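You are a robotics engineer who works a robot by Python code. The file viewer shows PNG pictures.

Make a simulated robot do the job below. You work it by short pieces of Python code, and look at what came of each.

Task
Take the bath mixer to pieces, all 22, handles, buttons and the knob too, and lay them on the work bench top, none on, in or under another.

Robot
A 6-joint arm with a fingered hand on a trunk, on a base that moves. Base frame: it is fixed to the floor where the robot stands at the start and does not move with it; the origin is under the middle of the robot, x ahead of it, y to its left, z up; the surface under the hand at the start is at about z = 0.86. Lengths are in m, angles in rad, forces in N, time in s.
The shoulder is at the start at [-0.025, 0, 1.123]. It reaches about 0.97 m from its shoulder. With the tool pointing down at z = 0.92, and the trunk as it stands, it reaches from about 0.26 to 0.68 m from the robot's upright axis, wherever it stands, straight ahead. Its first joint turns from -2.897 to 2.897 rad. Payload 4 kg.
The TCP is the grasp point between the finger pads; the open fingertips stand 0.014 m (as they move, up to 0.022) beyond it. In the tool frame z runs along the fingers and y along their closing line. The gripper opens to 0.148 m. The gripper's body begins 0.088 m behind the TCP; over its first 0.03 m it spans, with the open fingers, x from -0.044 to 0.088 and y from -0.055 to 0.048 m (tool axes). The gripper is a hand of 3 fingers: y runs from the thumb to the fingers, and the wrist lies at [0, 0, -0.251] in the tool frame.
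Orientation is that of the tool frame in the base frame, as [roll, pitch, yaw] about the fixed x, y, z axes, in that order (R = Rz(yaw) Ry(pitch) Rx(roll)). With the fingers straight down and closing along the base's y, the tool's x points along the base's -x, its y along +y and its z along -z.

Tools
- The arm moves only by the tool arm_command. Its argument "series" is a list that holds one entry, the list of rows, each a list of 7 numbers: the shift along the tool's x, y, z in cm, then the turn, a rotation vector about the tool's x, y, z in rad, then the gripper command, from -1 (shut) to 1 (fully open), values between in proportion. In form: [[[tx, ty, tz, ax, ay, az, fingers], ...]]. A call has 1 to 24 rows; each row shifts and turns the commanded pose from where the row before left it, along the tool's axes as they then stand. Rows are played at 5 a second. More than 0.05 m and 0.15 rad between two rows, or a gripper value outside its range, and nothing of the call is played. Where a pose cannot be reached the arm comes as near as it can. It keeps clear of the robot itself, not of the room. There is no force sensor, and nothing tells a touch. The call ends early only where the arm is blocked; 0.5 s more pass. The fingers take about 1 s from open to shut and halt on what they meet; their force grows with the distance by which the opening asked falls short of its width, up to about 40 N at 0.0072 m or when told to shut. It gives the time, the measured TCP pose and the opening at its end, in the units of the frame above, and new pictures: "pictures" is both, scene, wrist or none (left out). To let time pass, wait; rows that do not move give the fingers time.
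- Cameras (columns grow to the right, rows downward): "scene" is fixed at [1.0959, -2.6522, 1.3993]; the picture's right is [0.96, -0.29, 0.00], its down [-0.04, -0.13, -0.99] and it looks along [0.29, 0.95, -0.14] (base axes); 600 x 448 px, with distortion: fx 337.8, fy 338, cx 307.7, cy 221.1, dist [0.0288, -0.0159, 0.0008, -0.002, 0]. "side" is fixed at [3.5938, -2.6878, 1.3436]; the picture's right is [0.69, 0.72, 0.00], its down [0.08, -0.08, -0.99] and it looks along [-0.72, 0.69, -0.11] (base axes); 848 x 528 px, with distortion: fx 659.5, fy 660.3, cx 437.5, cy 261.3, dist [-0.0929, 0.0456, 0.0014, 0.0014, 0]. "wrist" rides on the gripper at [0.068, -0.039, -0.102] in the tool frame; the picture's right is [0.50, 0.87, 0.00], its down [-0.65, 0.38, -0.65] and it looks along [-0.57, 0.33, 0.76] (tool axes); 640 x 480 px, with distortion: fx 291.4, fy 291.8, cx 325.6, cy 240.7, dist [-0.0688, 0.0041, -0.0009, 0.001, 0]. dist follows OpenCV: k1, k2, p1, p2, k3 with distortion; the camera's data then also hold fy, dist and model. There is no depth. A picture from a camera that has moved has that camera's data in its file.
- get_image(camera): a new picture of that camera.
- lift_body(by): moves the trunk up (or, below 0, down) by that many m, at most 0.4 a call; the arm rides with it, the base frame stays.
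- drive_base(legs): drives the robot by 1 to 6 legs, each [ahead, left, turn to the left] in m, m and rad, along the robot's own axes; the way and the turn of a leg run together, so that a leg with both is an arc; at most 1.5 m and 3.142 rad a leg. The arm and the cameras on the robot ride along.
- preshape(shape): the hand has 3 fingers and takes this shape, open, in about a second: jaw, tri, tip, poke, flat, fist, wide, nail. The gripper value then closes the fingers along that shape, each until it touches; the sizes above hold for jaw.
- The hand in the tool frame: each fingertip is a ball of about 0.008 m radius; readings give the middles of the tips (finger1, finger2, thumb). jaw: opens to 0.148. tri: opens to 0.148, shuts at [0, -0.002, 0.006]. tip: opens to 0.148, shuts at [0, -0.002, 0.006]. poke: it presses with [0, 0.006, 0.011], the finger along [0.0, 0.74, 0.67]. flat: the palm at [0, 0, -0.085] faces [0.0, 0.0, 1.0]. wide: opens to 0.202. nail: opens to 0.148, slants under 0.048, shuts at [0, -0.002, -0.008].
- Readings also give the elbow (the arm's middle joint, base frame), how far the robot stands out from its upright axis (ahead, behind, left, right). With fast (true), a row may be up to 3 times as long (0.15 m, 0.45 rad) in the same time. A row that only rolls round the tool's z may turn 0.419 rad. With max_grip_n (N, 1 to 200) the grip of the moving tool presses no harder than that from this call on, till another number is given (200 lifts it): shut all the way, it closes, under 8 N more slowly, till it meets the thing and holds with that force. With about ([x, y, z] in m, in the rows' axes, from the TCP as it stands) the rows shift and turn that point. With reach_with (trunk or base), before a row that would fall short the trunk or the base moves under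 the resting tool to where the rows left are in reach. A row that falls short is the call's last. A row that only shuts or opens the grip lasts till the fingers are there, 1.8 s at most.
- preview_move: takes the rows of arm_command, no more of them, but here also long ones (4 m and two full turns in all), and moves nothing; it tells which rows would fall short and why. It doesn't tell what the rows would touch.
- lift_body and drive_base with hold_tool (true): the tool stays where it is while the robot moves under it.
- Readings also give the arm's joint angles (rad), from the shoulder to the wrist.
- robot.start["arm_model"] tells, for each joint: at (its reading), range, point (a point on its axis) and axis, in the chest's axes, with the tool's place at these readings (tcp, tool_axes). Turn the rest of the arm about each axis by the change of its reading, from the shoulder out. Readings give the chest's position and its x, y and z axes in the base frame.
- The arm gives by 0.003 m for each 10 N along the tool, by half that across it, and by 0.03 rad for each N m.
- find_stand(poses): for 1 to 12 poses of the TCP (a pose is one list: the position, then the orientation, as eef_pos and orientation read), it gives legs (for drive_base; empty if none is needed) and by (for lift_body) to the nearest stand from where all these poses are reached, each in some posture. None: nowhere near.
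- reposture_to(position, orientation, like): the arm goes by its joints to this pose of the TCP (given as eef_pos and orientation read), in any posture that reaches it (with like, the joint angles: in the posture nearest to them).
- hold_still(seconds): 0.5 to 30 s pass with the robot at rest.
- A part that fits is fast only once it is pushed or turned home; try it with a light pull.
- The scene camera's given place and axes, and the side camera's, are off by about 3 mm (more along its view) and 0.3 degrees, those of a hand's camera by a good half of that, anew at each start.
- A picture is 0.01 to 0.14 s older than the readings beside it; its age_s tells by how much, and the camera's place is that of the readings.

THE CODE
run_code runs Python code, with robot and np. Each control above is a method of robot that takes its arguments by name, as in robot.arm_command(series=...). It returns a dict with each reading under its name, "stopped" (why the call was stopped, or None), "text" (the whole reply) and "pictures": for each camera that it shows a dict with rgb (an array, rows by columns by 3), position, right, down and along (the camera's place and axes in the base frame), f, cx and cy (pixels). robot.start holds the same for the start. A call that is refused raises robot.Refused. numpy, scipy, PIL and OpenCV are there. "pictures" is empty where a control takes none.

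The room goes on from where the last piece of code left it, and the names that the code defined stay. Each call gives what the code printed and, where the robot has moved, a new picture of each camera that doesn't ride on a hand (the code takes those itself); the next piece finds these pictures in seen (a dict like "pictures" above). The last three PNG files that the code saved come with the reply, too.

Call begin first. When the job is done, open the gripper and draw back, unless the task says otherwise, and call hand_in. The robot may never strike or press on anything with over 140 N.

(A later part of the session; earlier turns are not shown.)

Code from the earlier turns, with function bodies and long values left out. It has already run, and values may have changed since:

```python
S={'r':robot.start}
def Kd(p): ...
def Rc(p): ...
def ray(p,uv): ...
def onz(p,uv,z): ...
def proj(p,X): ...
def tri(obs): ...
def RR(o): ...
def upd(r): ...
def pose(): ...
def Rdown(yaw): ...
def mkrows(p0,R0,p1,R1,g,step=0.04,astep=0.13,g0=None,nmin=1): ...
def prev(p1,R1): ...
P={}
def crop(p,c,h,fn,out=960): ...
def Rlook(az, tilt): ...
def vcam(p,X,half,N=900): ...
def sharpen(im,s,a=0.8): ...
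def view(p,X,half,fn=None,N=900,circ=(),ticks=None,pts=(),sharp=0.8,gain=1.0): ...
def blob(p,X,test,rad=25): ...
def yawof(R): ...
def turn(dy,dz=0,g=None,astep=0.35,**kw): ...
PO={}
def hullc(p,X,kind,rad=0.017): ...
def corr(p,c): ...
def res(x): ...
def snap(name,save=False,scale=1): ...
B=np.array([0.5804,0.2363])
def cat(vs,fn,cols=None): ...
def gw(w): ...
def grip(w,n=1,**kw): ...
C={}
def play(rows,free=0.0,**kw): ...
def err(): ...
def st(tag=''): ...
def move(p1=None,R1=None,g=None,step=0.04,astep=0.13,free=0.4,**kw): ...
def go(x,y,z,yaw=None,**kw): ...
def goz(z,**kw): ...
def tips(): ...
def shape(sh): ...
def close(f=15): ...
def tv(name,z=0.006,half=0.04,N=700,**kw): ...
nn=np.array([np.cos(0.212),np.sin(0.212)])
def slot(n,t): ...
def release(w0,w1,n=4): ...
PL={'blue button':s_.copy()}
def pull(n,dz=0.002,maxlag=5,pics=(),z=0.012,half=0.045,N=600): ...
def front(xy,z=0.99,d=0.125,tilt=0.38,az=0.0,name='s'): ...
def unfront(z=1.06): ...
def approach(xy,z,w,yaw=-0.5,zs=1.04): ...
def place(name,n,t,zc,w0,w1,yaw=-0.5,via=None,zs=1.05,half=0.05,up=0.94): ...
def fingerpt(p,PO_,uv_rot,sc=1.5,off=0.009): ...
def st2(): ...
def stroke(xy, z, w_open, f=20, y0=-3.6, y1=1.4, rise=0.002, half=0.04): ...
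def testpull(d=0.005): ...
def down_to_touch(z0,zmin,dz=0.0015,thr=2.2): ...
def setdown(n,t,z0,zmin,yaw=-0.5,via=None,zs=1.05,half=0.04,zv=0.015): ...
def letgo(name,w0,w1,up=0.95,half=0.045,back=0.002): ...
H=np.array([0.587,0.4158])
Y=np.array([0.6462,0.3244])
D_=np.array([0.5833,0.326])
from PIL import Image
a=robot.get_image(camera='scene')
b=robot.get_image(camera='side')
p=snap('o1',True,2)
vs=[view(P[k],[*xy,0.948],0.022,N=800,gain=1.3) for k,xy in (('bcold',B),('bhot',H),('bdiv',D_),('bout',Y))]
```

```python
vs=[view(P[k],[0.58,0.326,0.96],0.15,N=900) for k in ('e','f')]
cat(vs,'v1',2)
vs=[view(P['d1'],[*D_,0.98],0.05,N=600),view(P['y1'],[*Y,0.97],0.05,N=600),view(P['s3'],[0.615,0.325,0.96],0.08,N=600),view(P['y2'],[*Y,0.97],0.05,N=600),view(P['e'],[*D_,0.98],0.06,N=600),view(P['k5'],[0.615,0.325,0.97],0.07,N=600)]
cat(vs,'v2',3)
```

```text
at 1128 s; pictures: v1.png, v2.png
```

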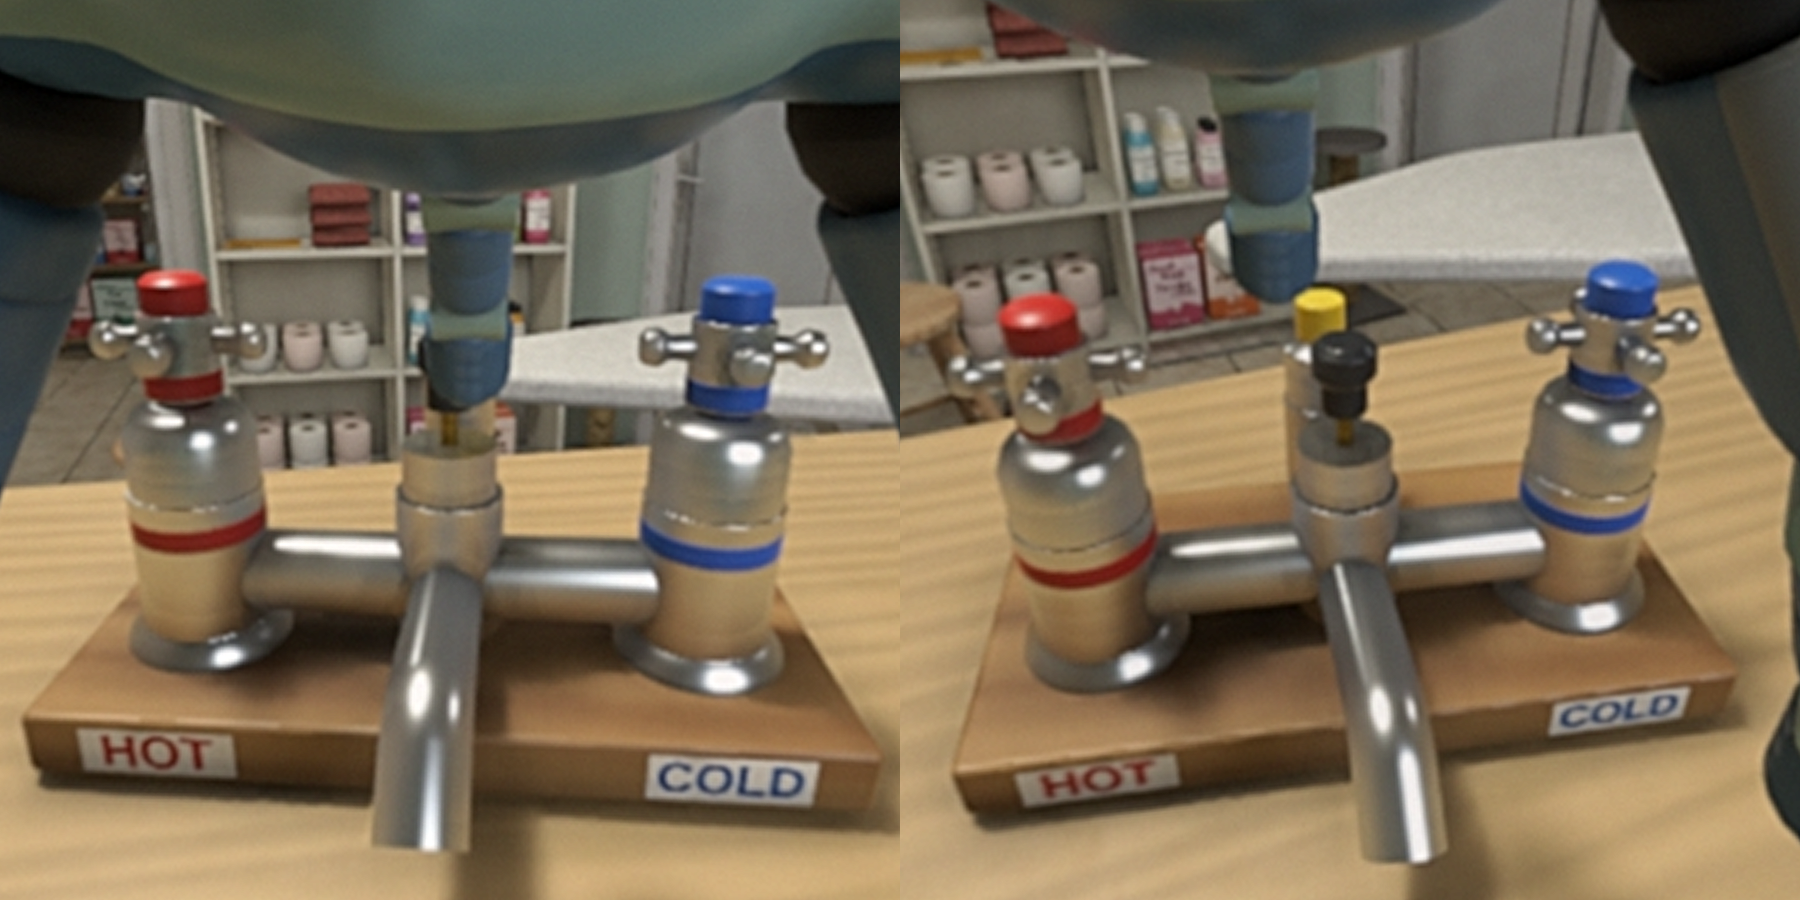

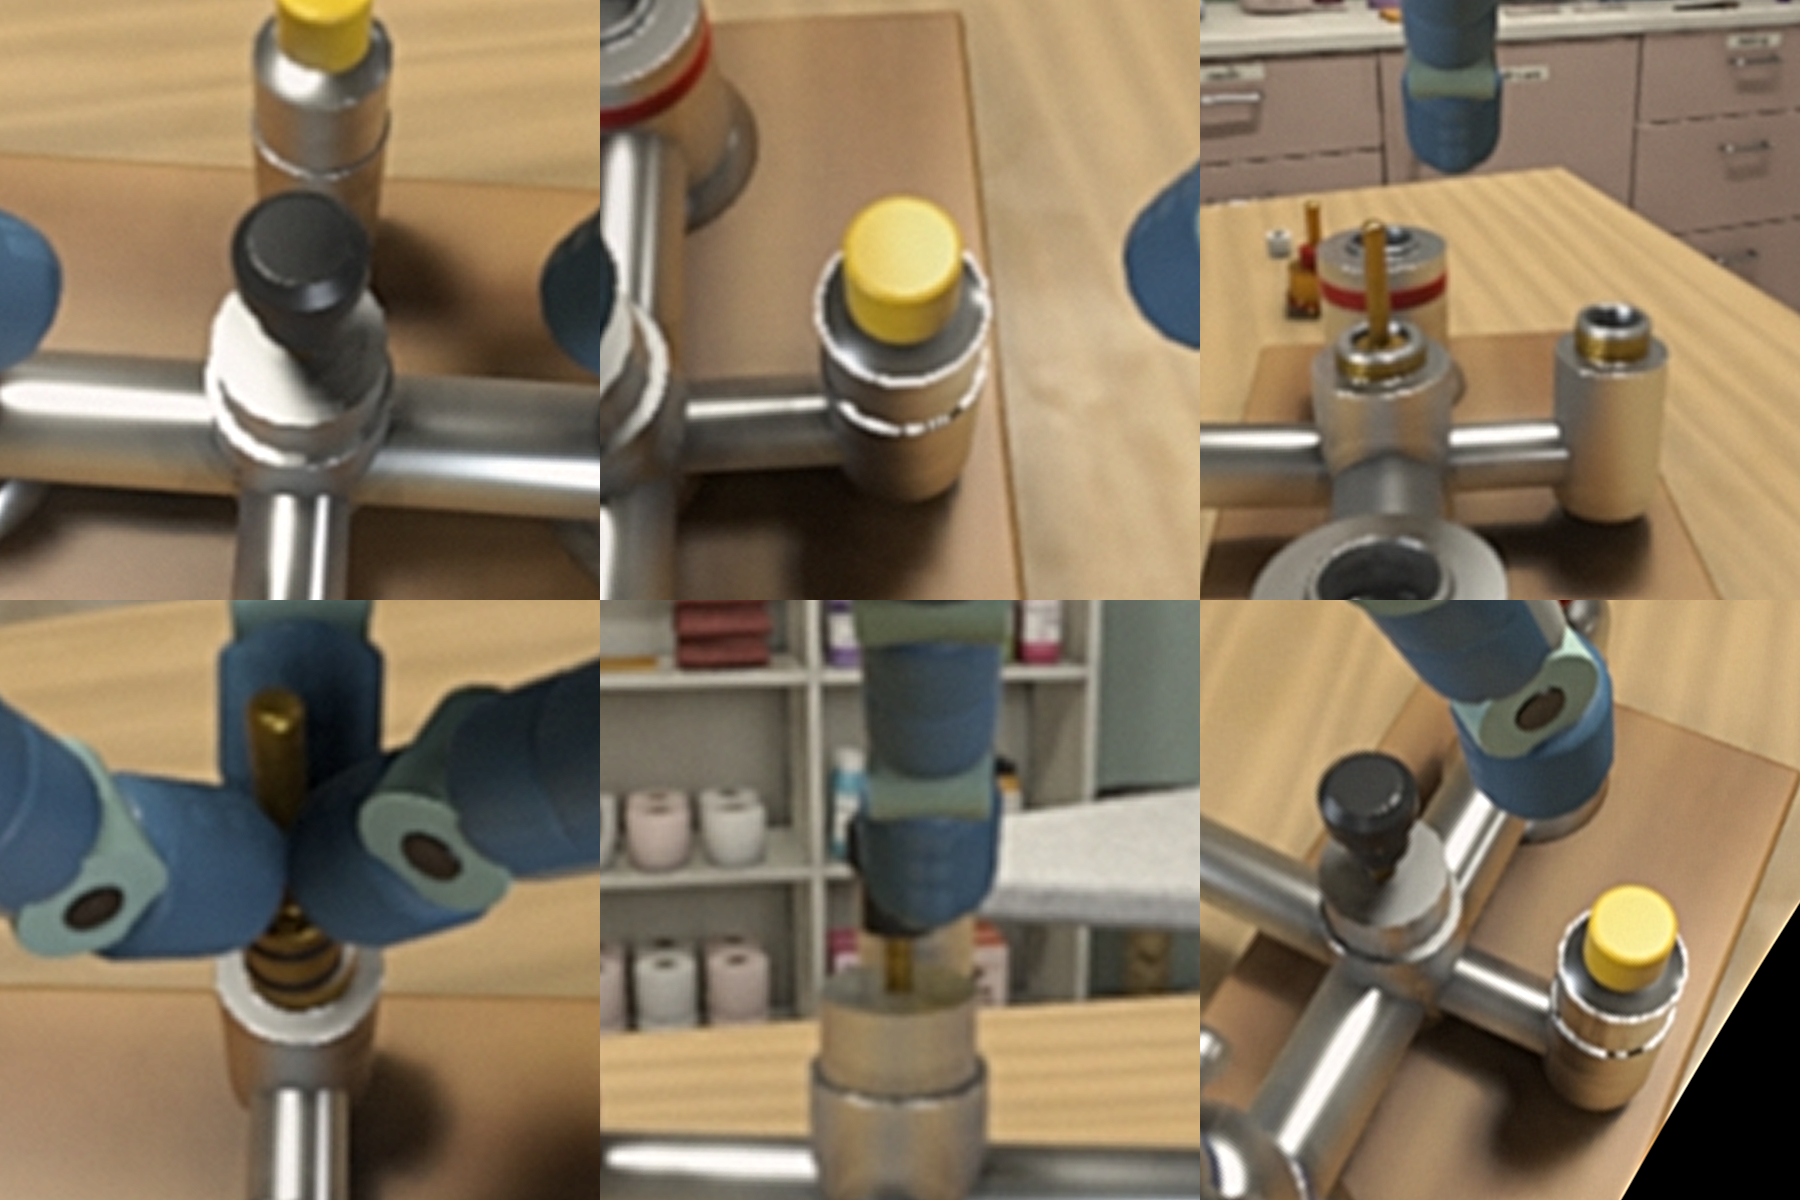

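```python
for k in PL: print(k,np.round(PL[k],4))
go(*slot(0.56,0.0),1.06,-0.52+0.213)
go(*slot(0.56,0.0),0.96,-0.52+0.213)
p=snap('r1',True,2)
```

```text
blue button [ 0.51   -0.1357]
cold handle [ 0.598  -0.1168]
cold sleeve [ 0.6817 -0.0783]
cold shroud [ 0.4813 -0.0499]
cold headgear [0.653  0.0076]
cold jumper [ 0.5671 -0.0211]
cold washer [0.4623 0.0381]
red button [0.3501 0.6073]
hot handle [0.438  0.6262]
hot sleeve [0.5281 0.6354]
hot shroud [0.3603 0.5123]
hot headgear [0.5558 0.5544]
hot jumper [0.4531 0.5323]
hot washer [0.389  0.4264]
knob [0.5493 0.062 ]
yellow cap [0.7197 0.0782]
outlet nut [0.6233 0.0983]
outlet washer [0.4542 0.1233]
check valve [0.5345 0.1304]
diverter cap [0.4314 0.2054]
plunger [0.4602 0.452 ]
at 1130 s; pictures: scene, side, r1.png
```

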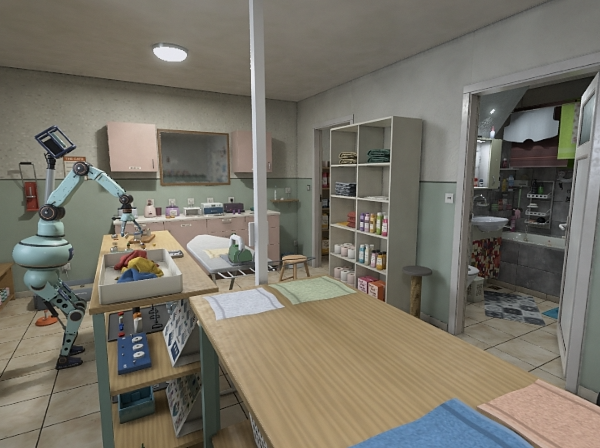

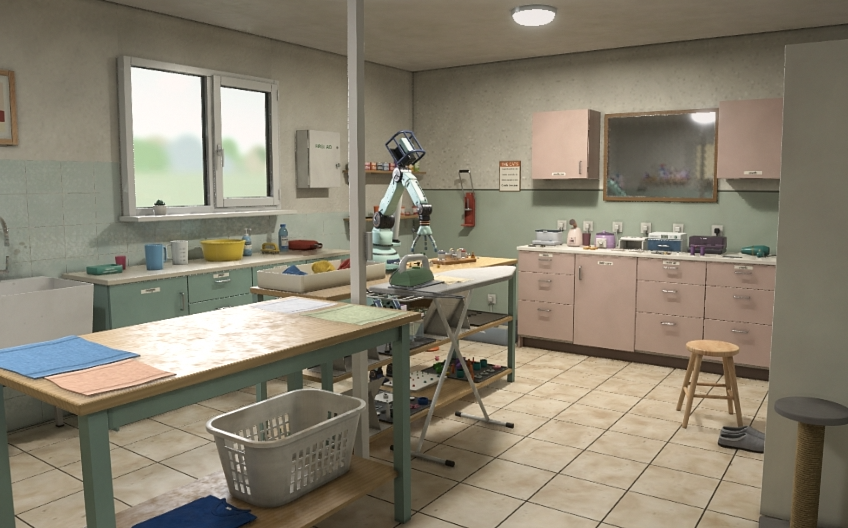

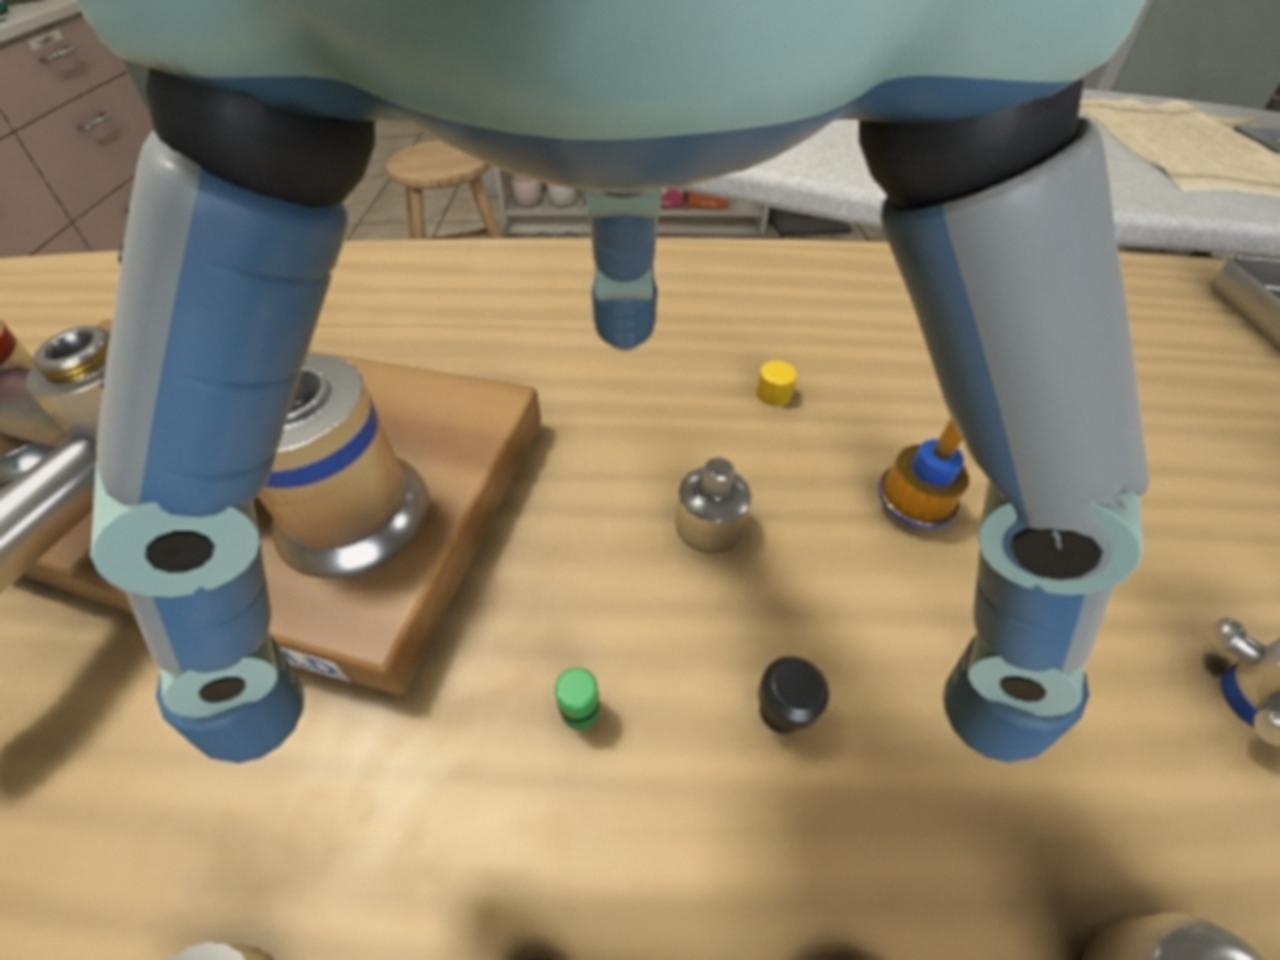

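```python
p=P['r1']
vs=[view(p,[*PL[k],z],h,N=600,gain=1.4) for k,z,h in (('knob',0.875,0.022),('outlet nut',0.878,0.025),('check valve',0.872,0.02),('yellow cap',0.868,0.02),('cold headgear',0.885,0.04))]
vs.append(view(p,[*D_,0.945],0.03,N=600))
cat(vs,'v1',3)
```

```text
at 1130 s; pictures: v1.png
```

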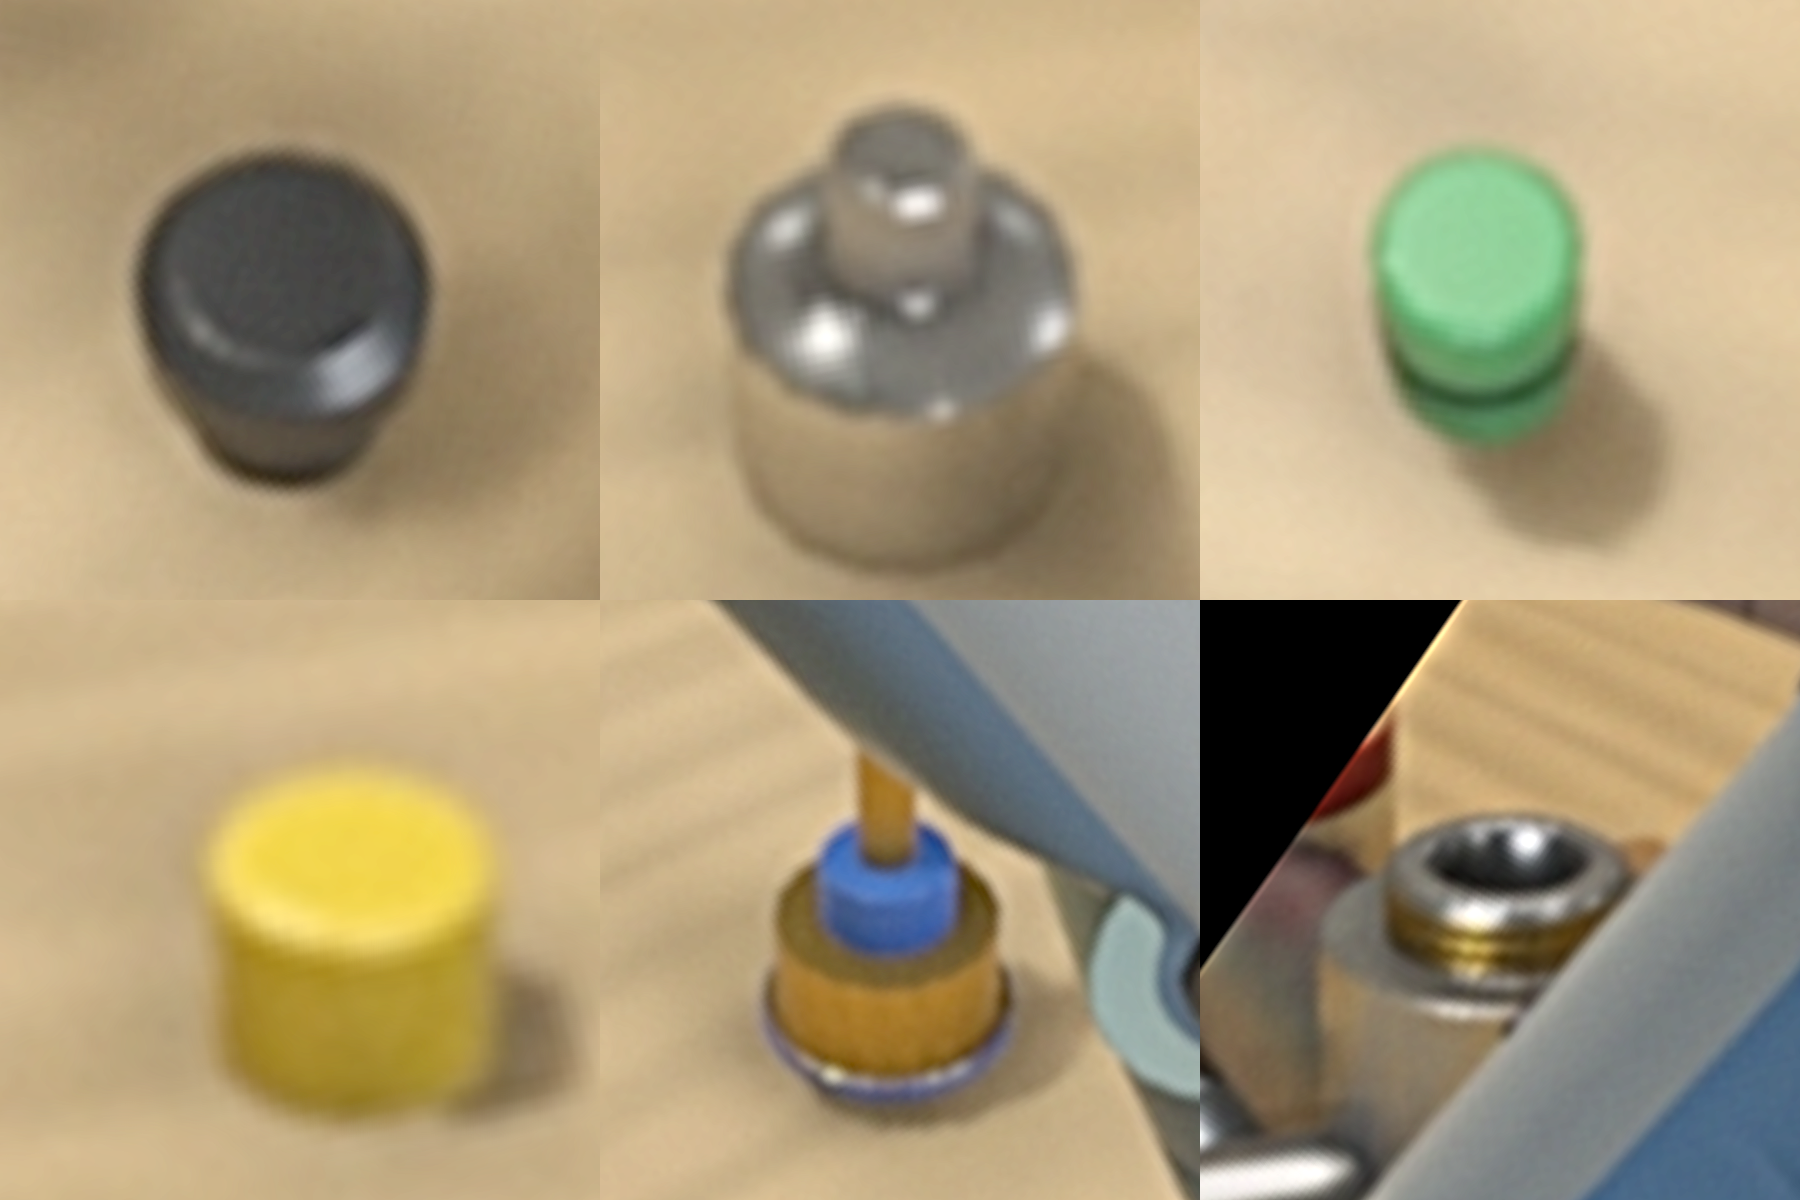

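```python
goz(1.05,step=0.03)
go(0.70,0.326,1.05,-0.52)
vs=[]
go(Y[0]+0.068,Y[1],0.99,-0.52);st()
p=snap('bout2');vs.append(view(p,[*Y,0.948],0.022,N=600,gain=1.3))
go(Y[0]+0.055,Y[1],0.99,-0.52)
p=snap('bout3');vs.append(view(p,[*Y,0.948],0.022,N=600,gain=1.3))
go(Y[0]+0.035,Y[1],0.99,-0.52)
p=snap('bout4');vs.append(view(p,[*Y,0.948],0.022,N=600,gain=1.3))
cat(vs,'v1',3)
```

```text
t 1134.6 pos [0.714, 0.325, 0.9896] e(mm) [-0.1  0.4 -0.2] a [-0.003  0.     0.001] w 0.1464 yaw -0.52 q6 -0.83
at 1136 s; pictures: scene, side, v1.png
```

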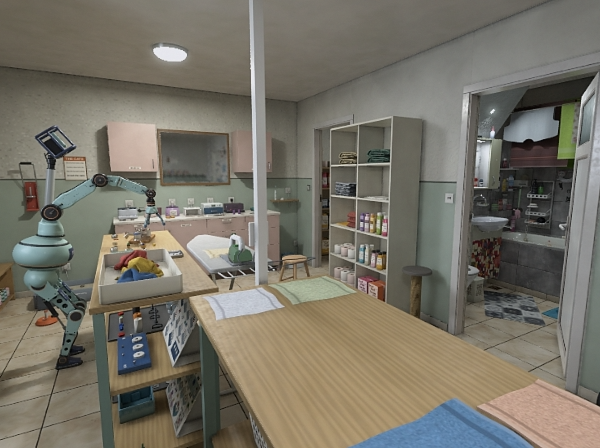

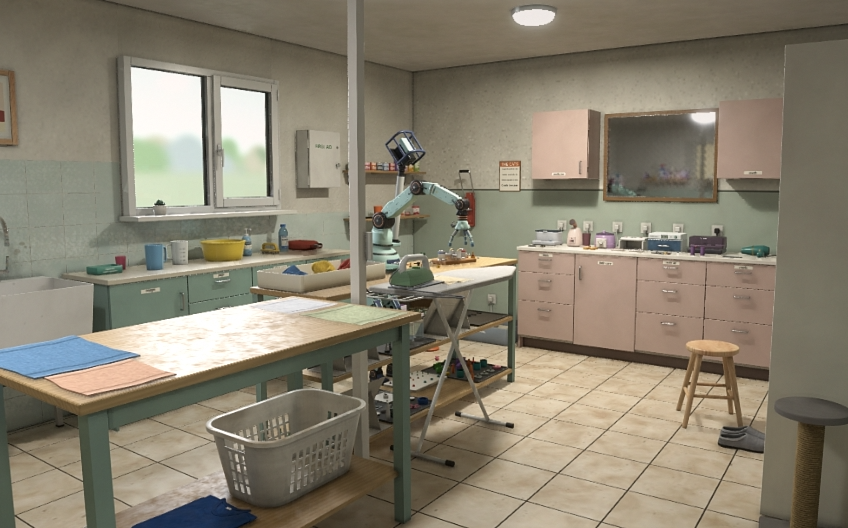

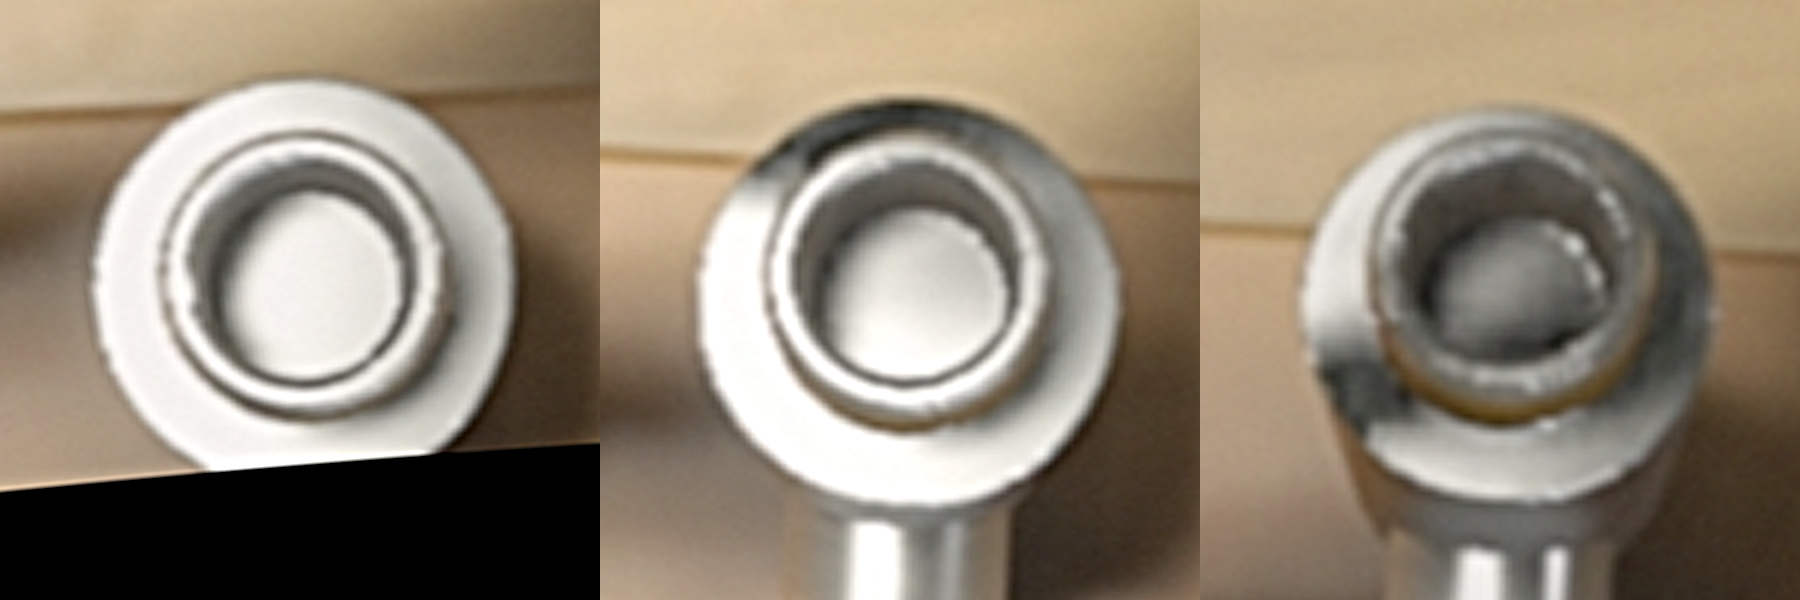

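```python
goz(1.05,step=0.03)
xy=PL['plunger']
go(*(xy-nn*0.0),1.05,-0.52+0.213)
go(*(xy-nn*0.0),0.965);st()
p=snap('l1',True,2)
move([*(xy-nn*0.04),0.975],Rlook(0.213,0.35));st()
p2=snap('l2',True,2)
cat([view(p,[*xy,0.885],0.035,N=800,gain=1.3),view(p2,[*xy,0.885],0.035,N=800,gain=1.3)],'v1')
```

```text
t 1140.0 pos [0.4605, 0.4547, 0.964] e(mm) [ 0.2  1.6 -0.6] a [-0.     0.003  0.   ] w 0.1464 yaw -0.31 q6 -0.60
 t 1141.3 pos [0.4217, 0.4435, 0.9757] e(mm) [ 0.4 -0.   0.4] a [-0.    -0.001  0.002] w 0.1469 yaw -0.34 q6 0.10
at 1141 s; pictures: scene, side, l1.png, l2.png, v1.png
```

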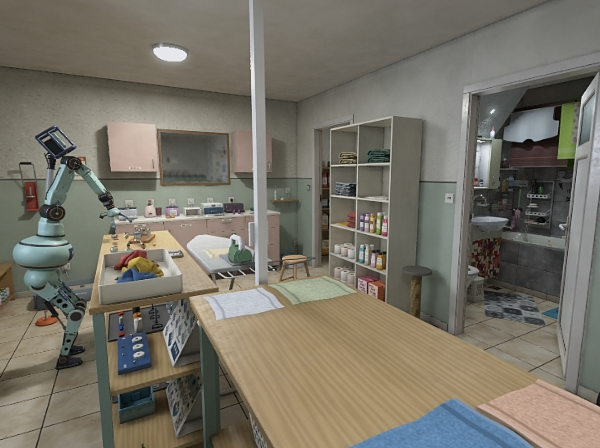

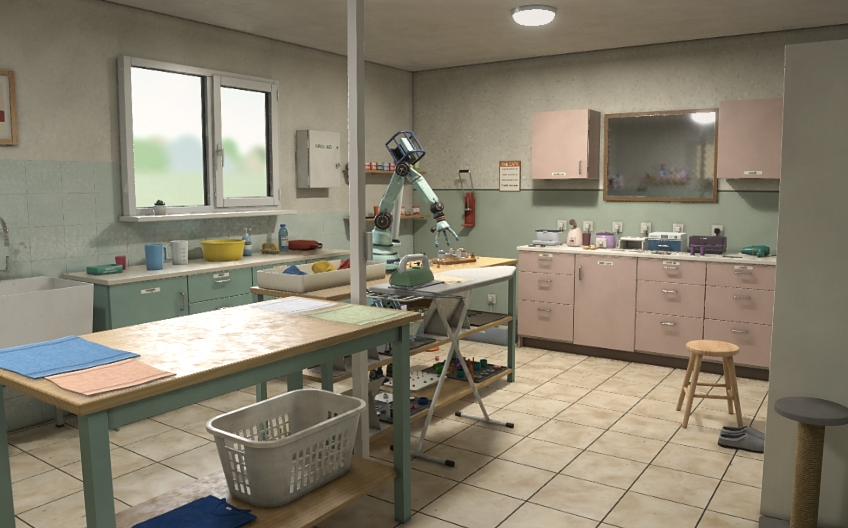

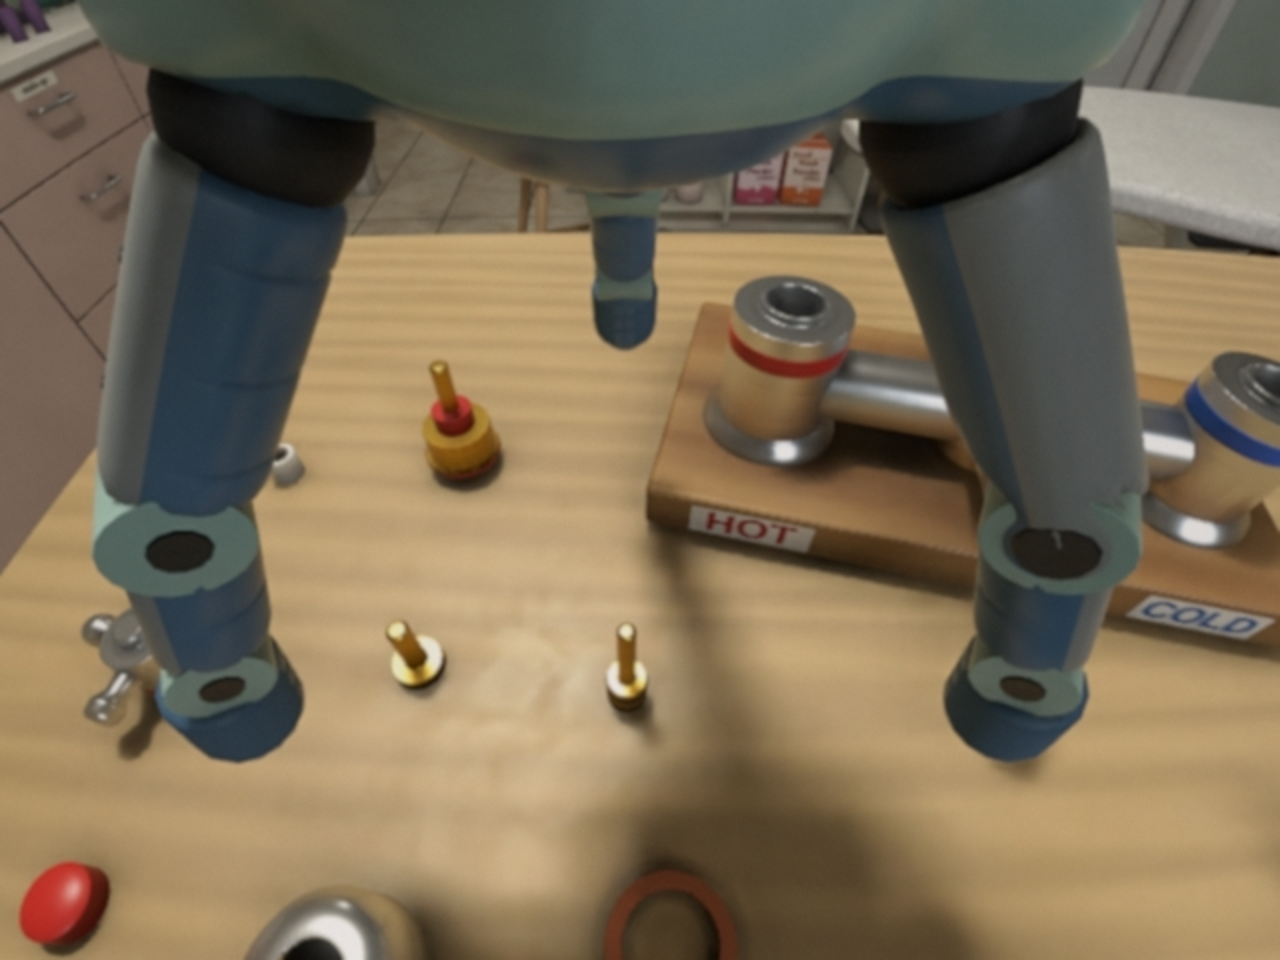

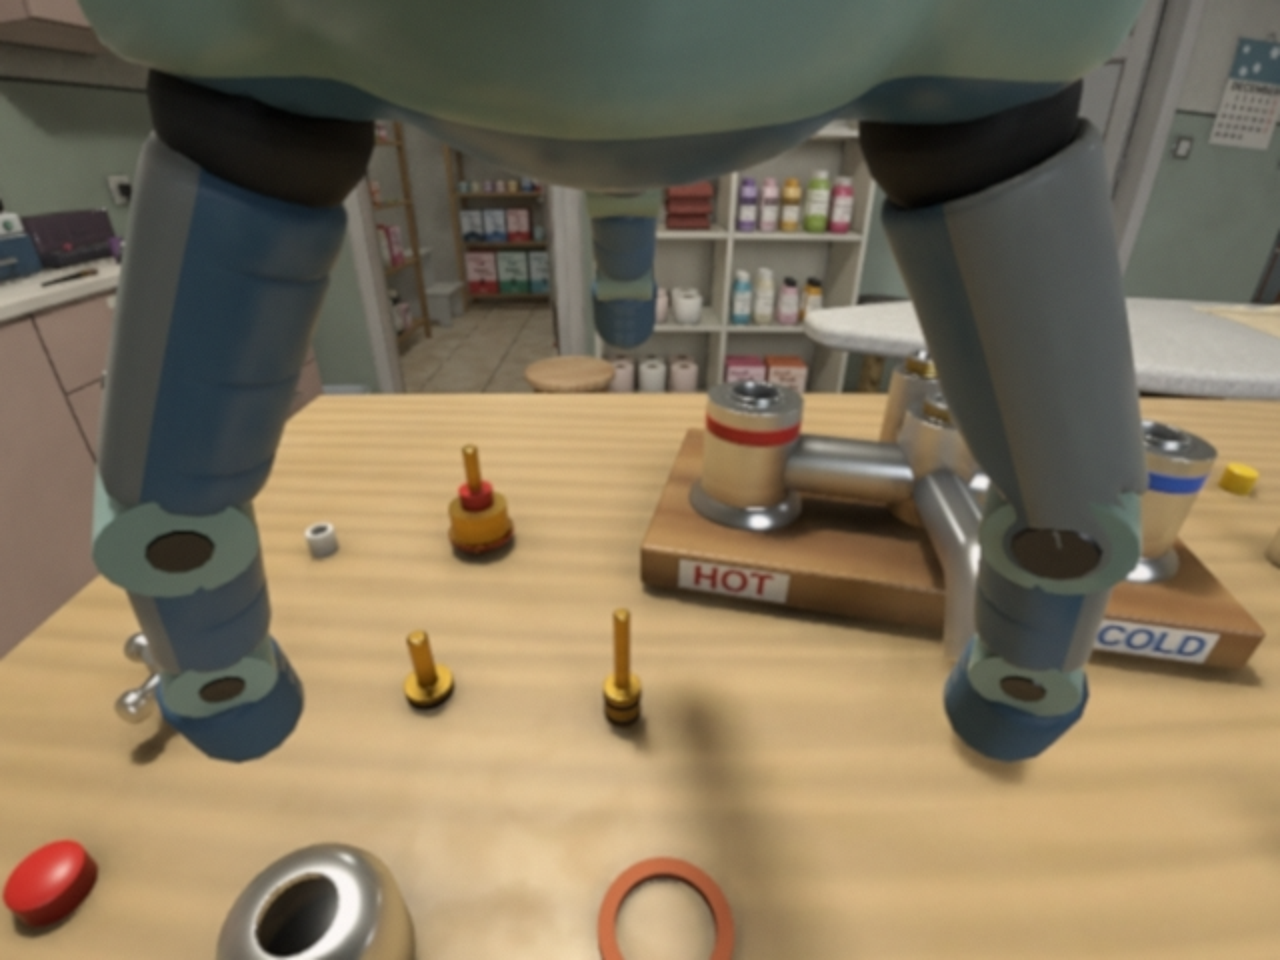

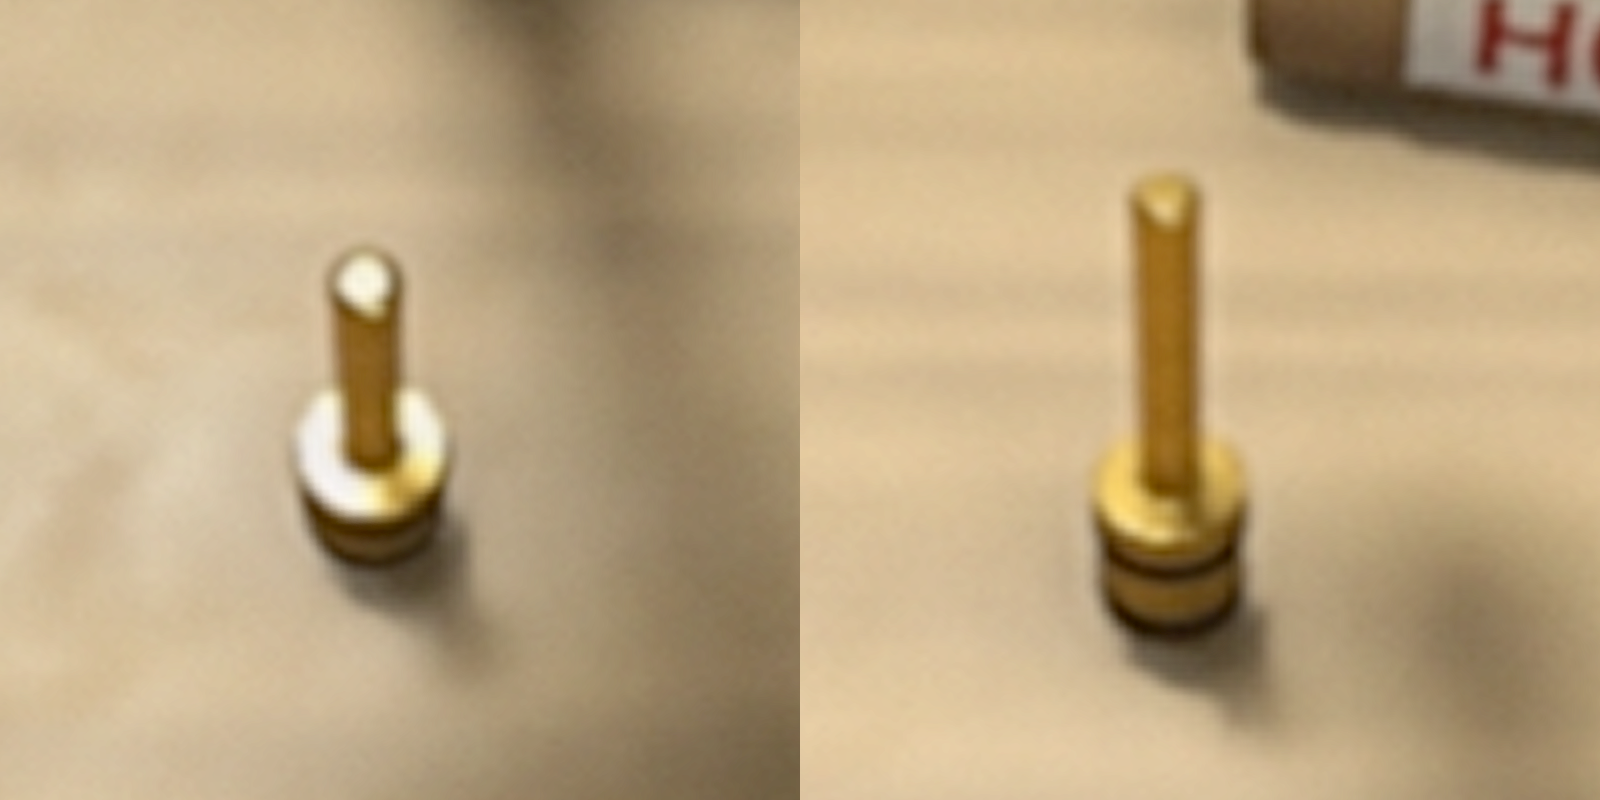

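```python
move([*C['p'][:2],1.05],Rdown(-0.31))
go(0.45,0.20,1.05,0.2)
az=np.pi/2
go(0.45,0.20,1.05,az-np.radians(30))
move([0.45,0.20,1.0],Rlook(az,0.45))
move([0.45,0.20,0.965],Rlook(az,0.65));st()
print(np.round(np.array(S['r']['fingertips']),3))
p=snap('sp1',True,2);print(p['position'])
view(p,[0.50,0.326,0.915],0.09,'v1',N=1000)
```

```text
big err [0.0008 0.0018 0.0215] [0.0995 0.1735 0.0039]
big err [0.0015 0.0027 0.0556] [0.1979 0.3465 0.0043]
 t 1147.2 pos [0.4515, 0.2027, 1.0206] e(mm) [ 0.9  1.6 33.4] a [-0.239  0.002 -0.001] w 0.1469 yaw 0.99 q6 -3.01
[[ 0.07   0.042  0.006]
 [-0.071  0.041  0.006]
 [-0.001 -0.082  0.006]]
[0.4517 0.1018 1.0988]
at 1147 s; pictures: scene, side, sp1.png, v1.png
```

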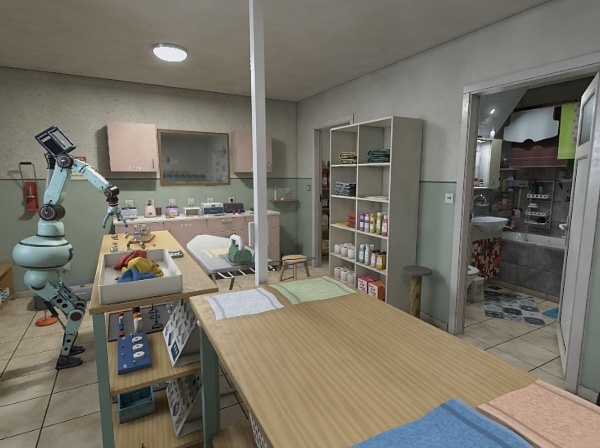

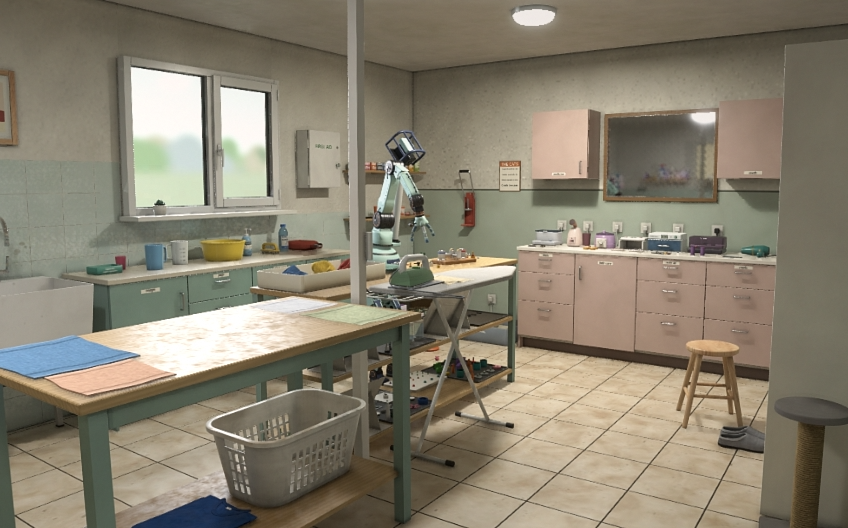

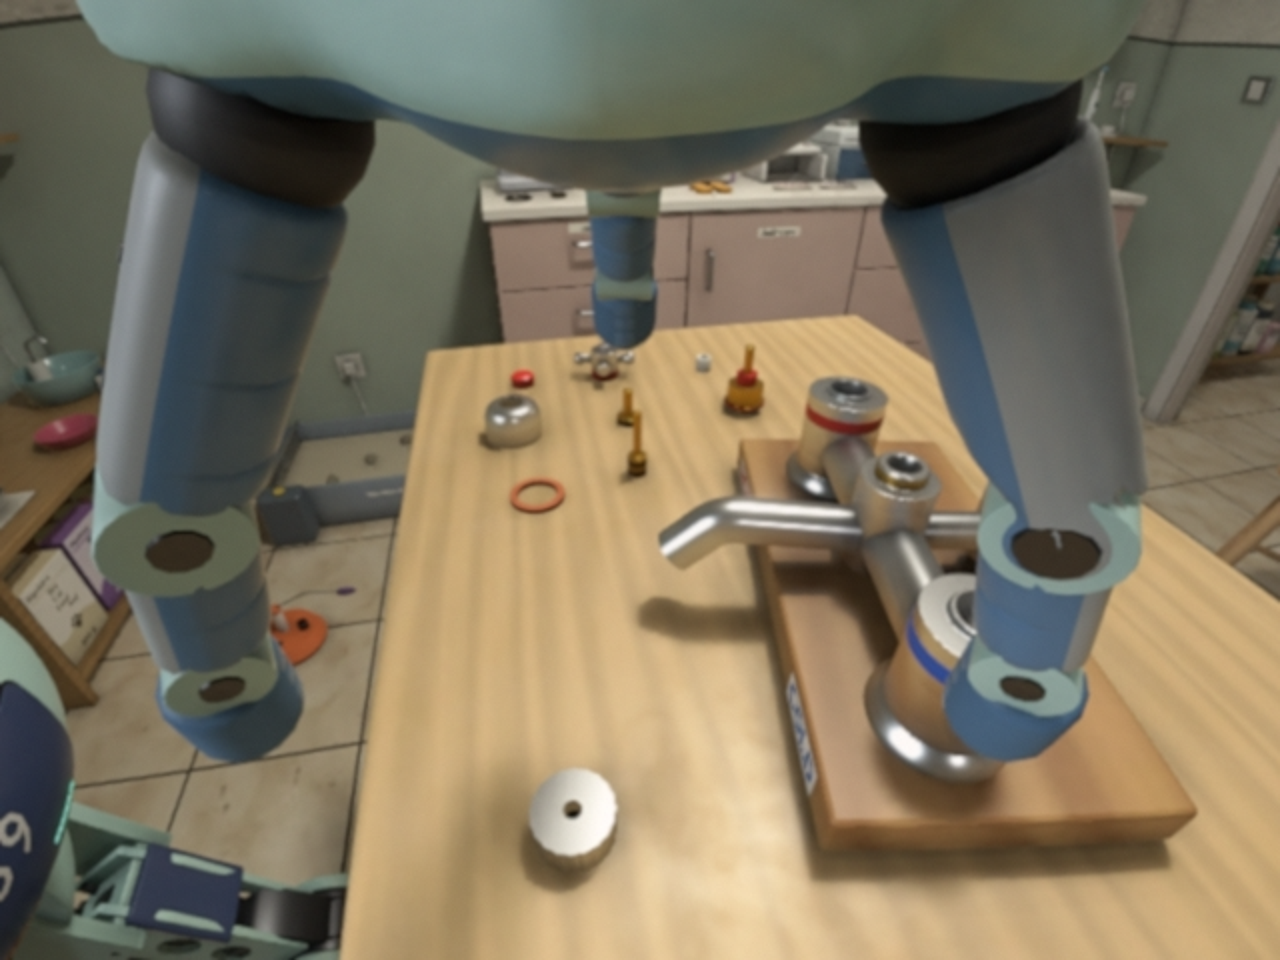

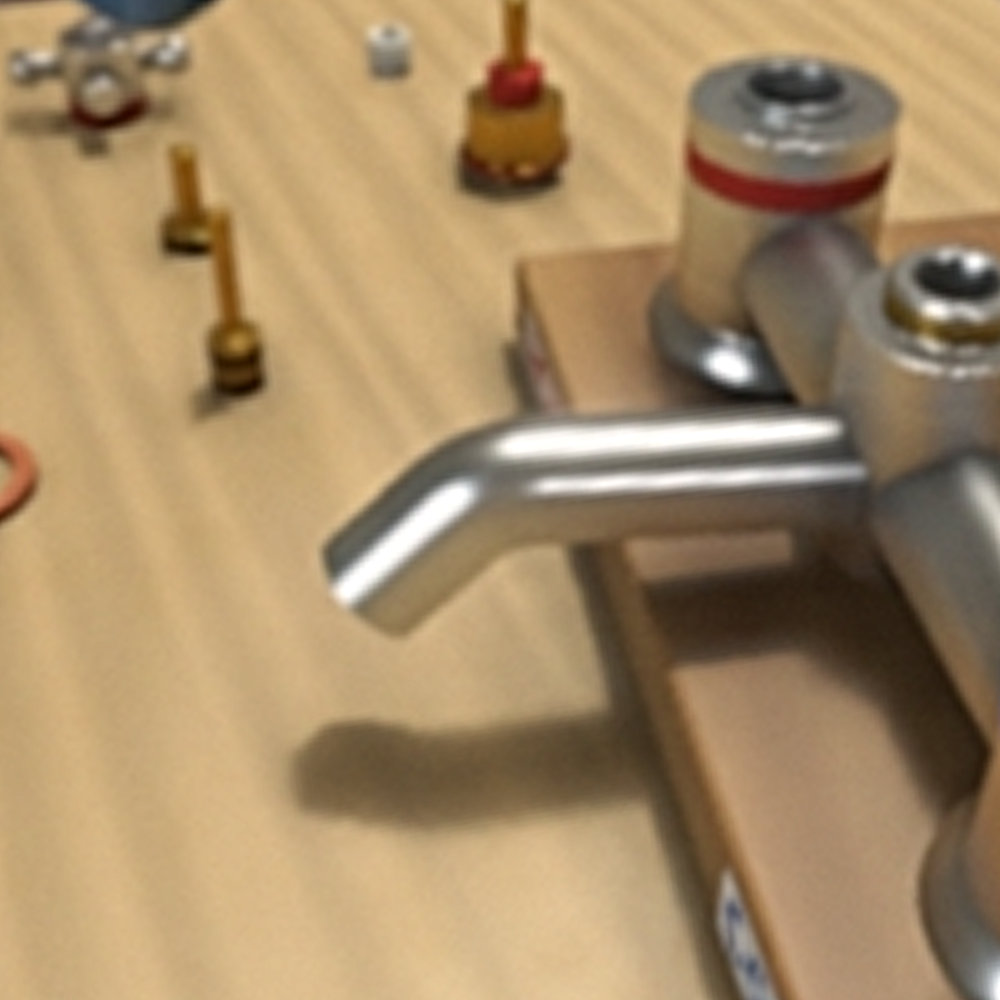

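```python
C['p'],C['R']=pose()
move([0.45,0.205,1.06],Rdown(0.6),free=1.0);st()
go(0.45,0.205,1.06,-0.31,free=1.0);st()
xy=PL['diverter cap']
go(*xy,1.0);st()
go(*xy,0.93,step=0.02);st()
p=snap('dc1',True,2)
v=view(p,[*xy,0.875],0.03,'v1',N=900,gain=1.2,circ=[(*xy,0.8795,0.015)])
```

```text
t 1148.5 pos [0.4513, 0.2034, 1.0611] e(mm) [0. 0. 0.] a [ 0.  0. -0.] w 0.1469 yaw 0.59 q6 -2.15
 t 1150.3 pos [0.4486, 0.206, 1.0581] e(mm) [0. 0. 0.] a [-0. -0.  0.] w 0.1469 yaw -0.31 q6 -1.23
 t 1151.4 pos [0.4319, 0.2036, 1.0003] e(mm) [ 0.3 -1.1  0.2] a [-0.002  0.002 -0.001] w 0.1469 yaw -0.31 q6 -1.23
 t 1152.7 pos [0.4288, 0.2052, 0.9316] e(mm) [-1.6 -0.1  1. ] a [-0.002  0.002 -0.   ] w 0.1469 yaw -0.31 q6 -1.23
at 1153 s; pictures: scene, side, dc1.png, v1.png
```

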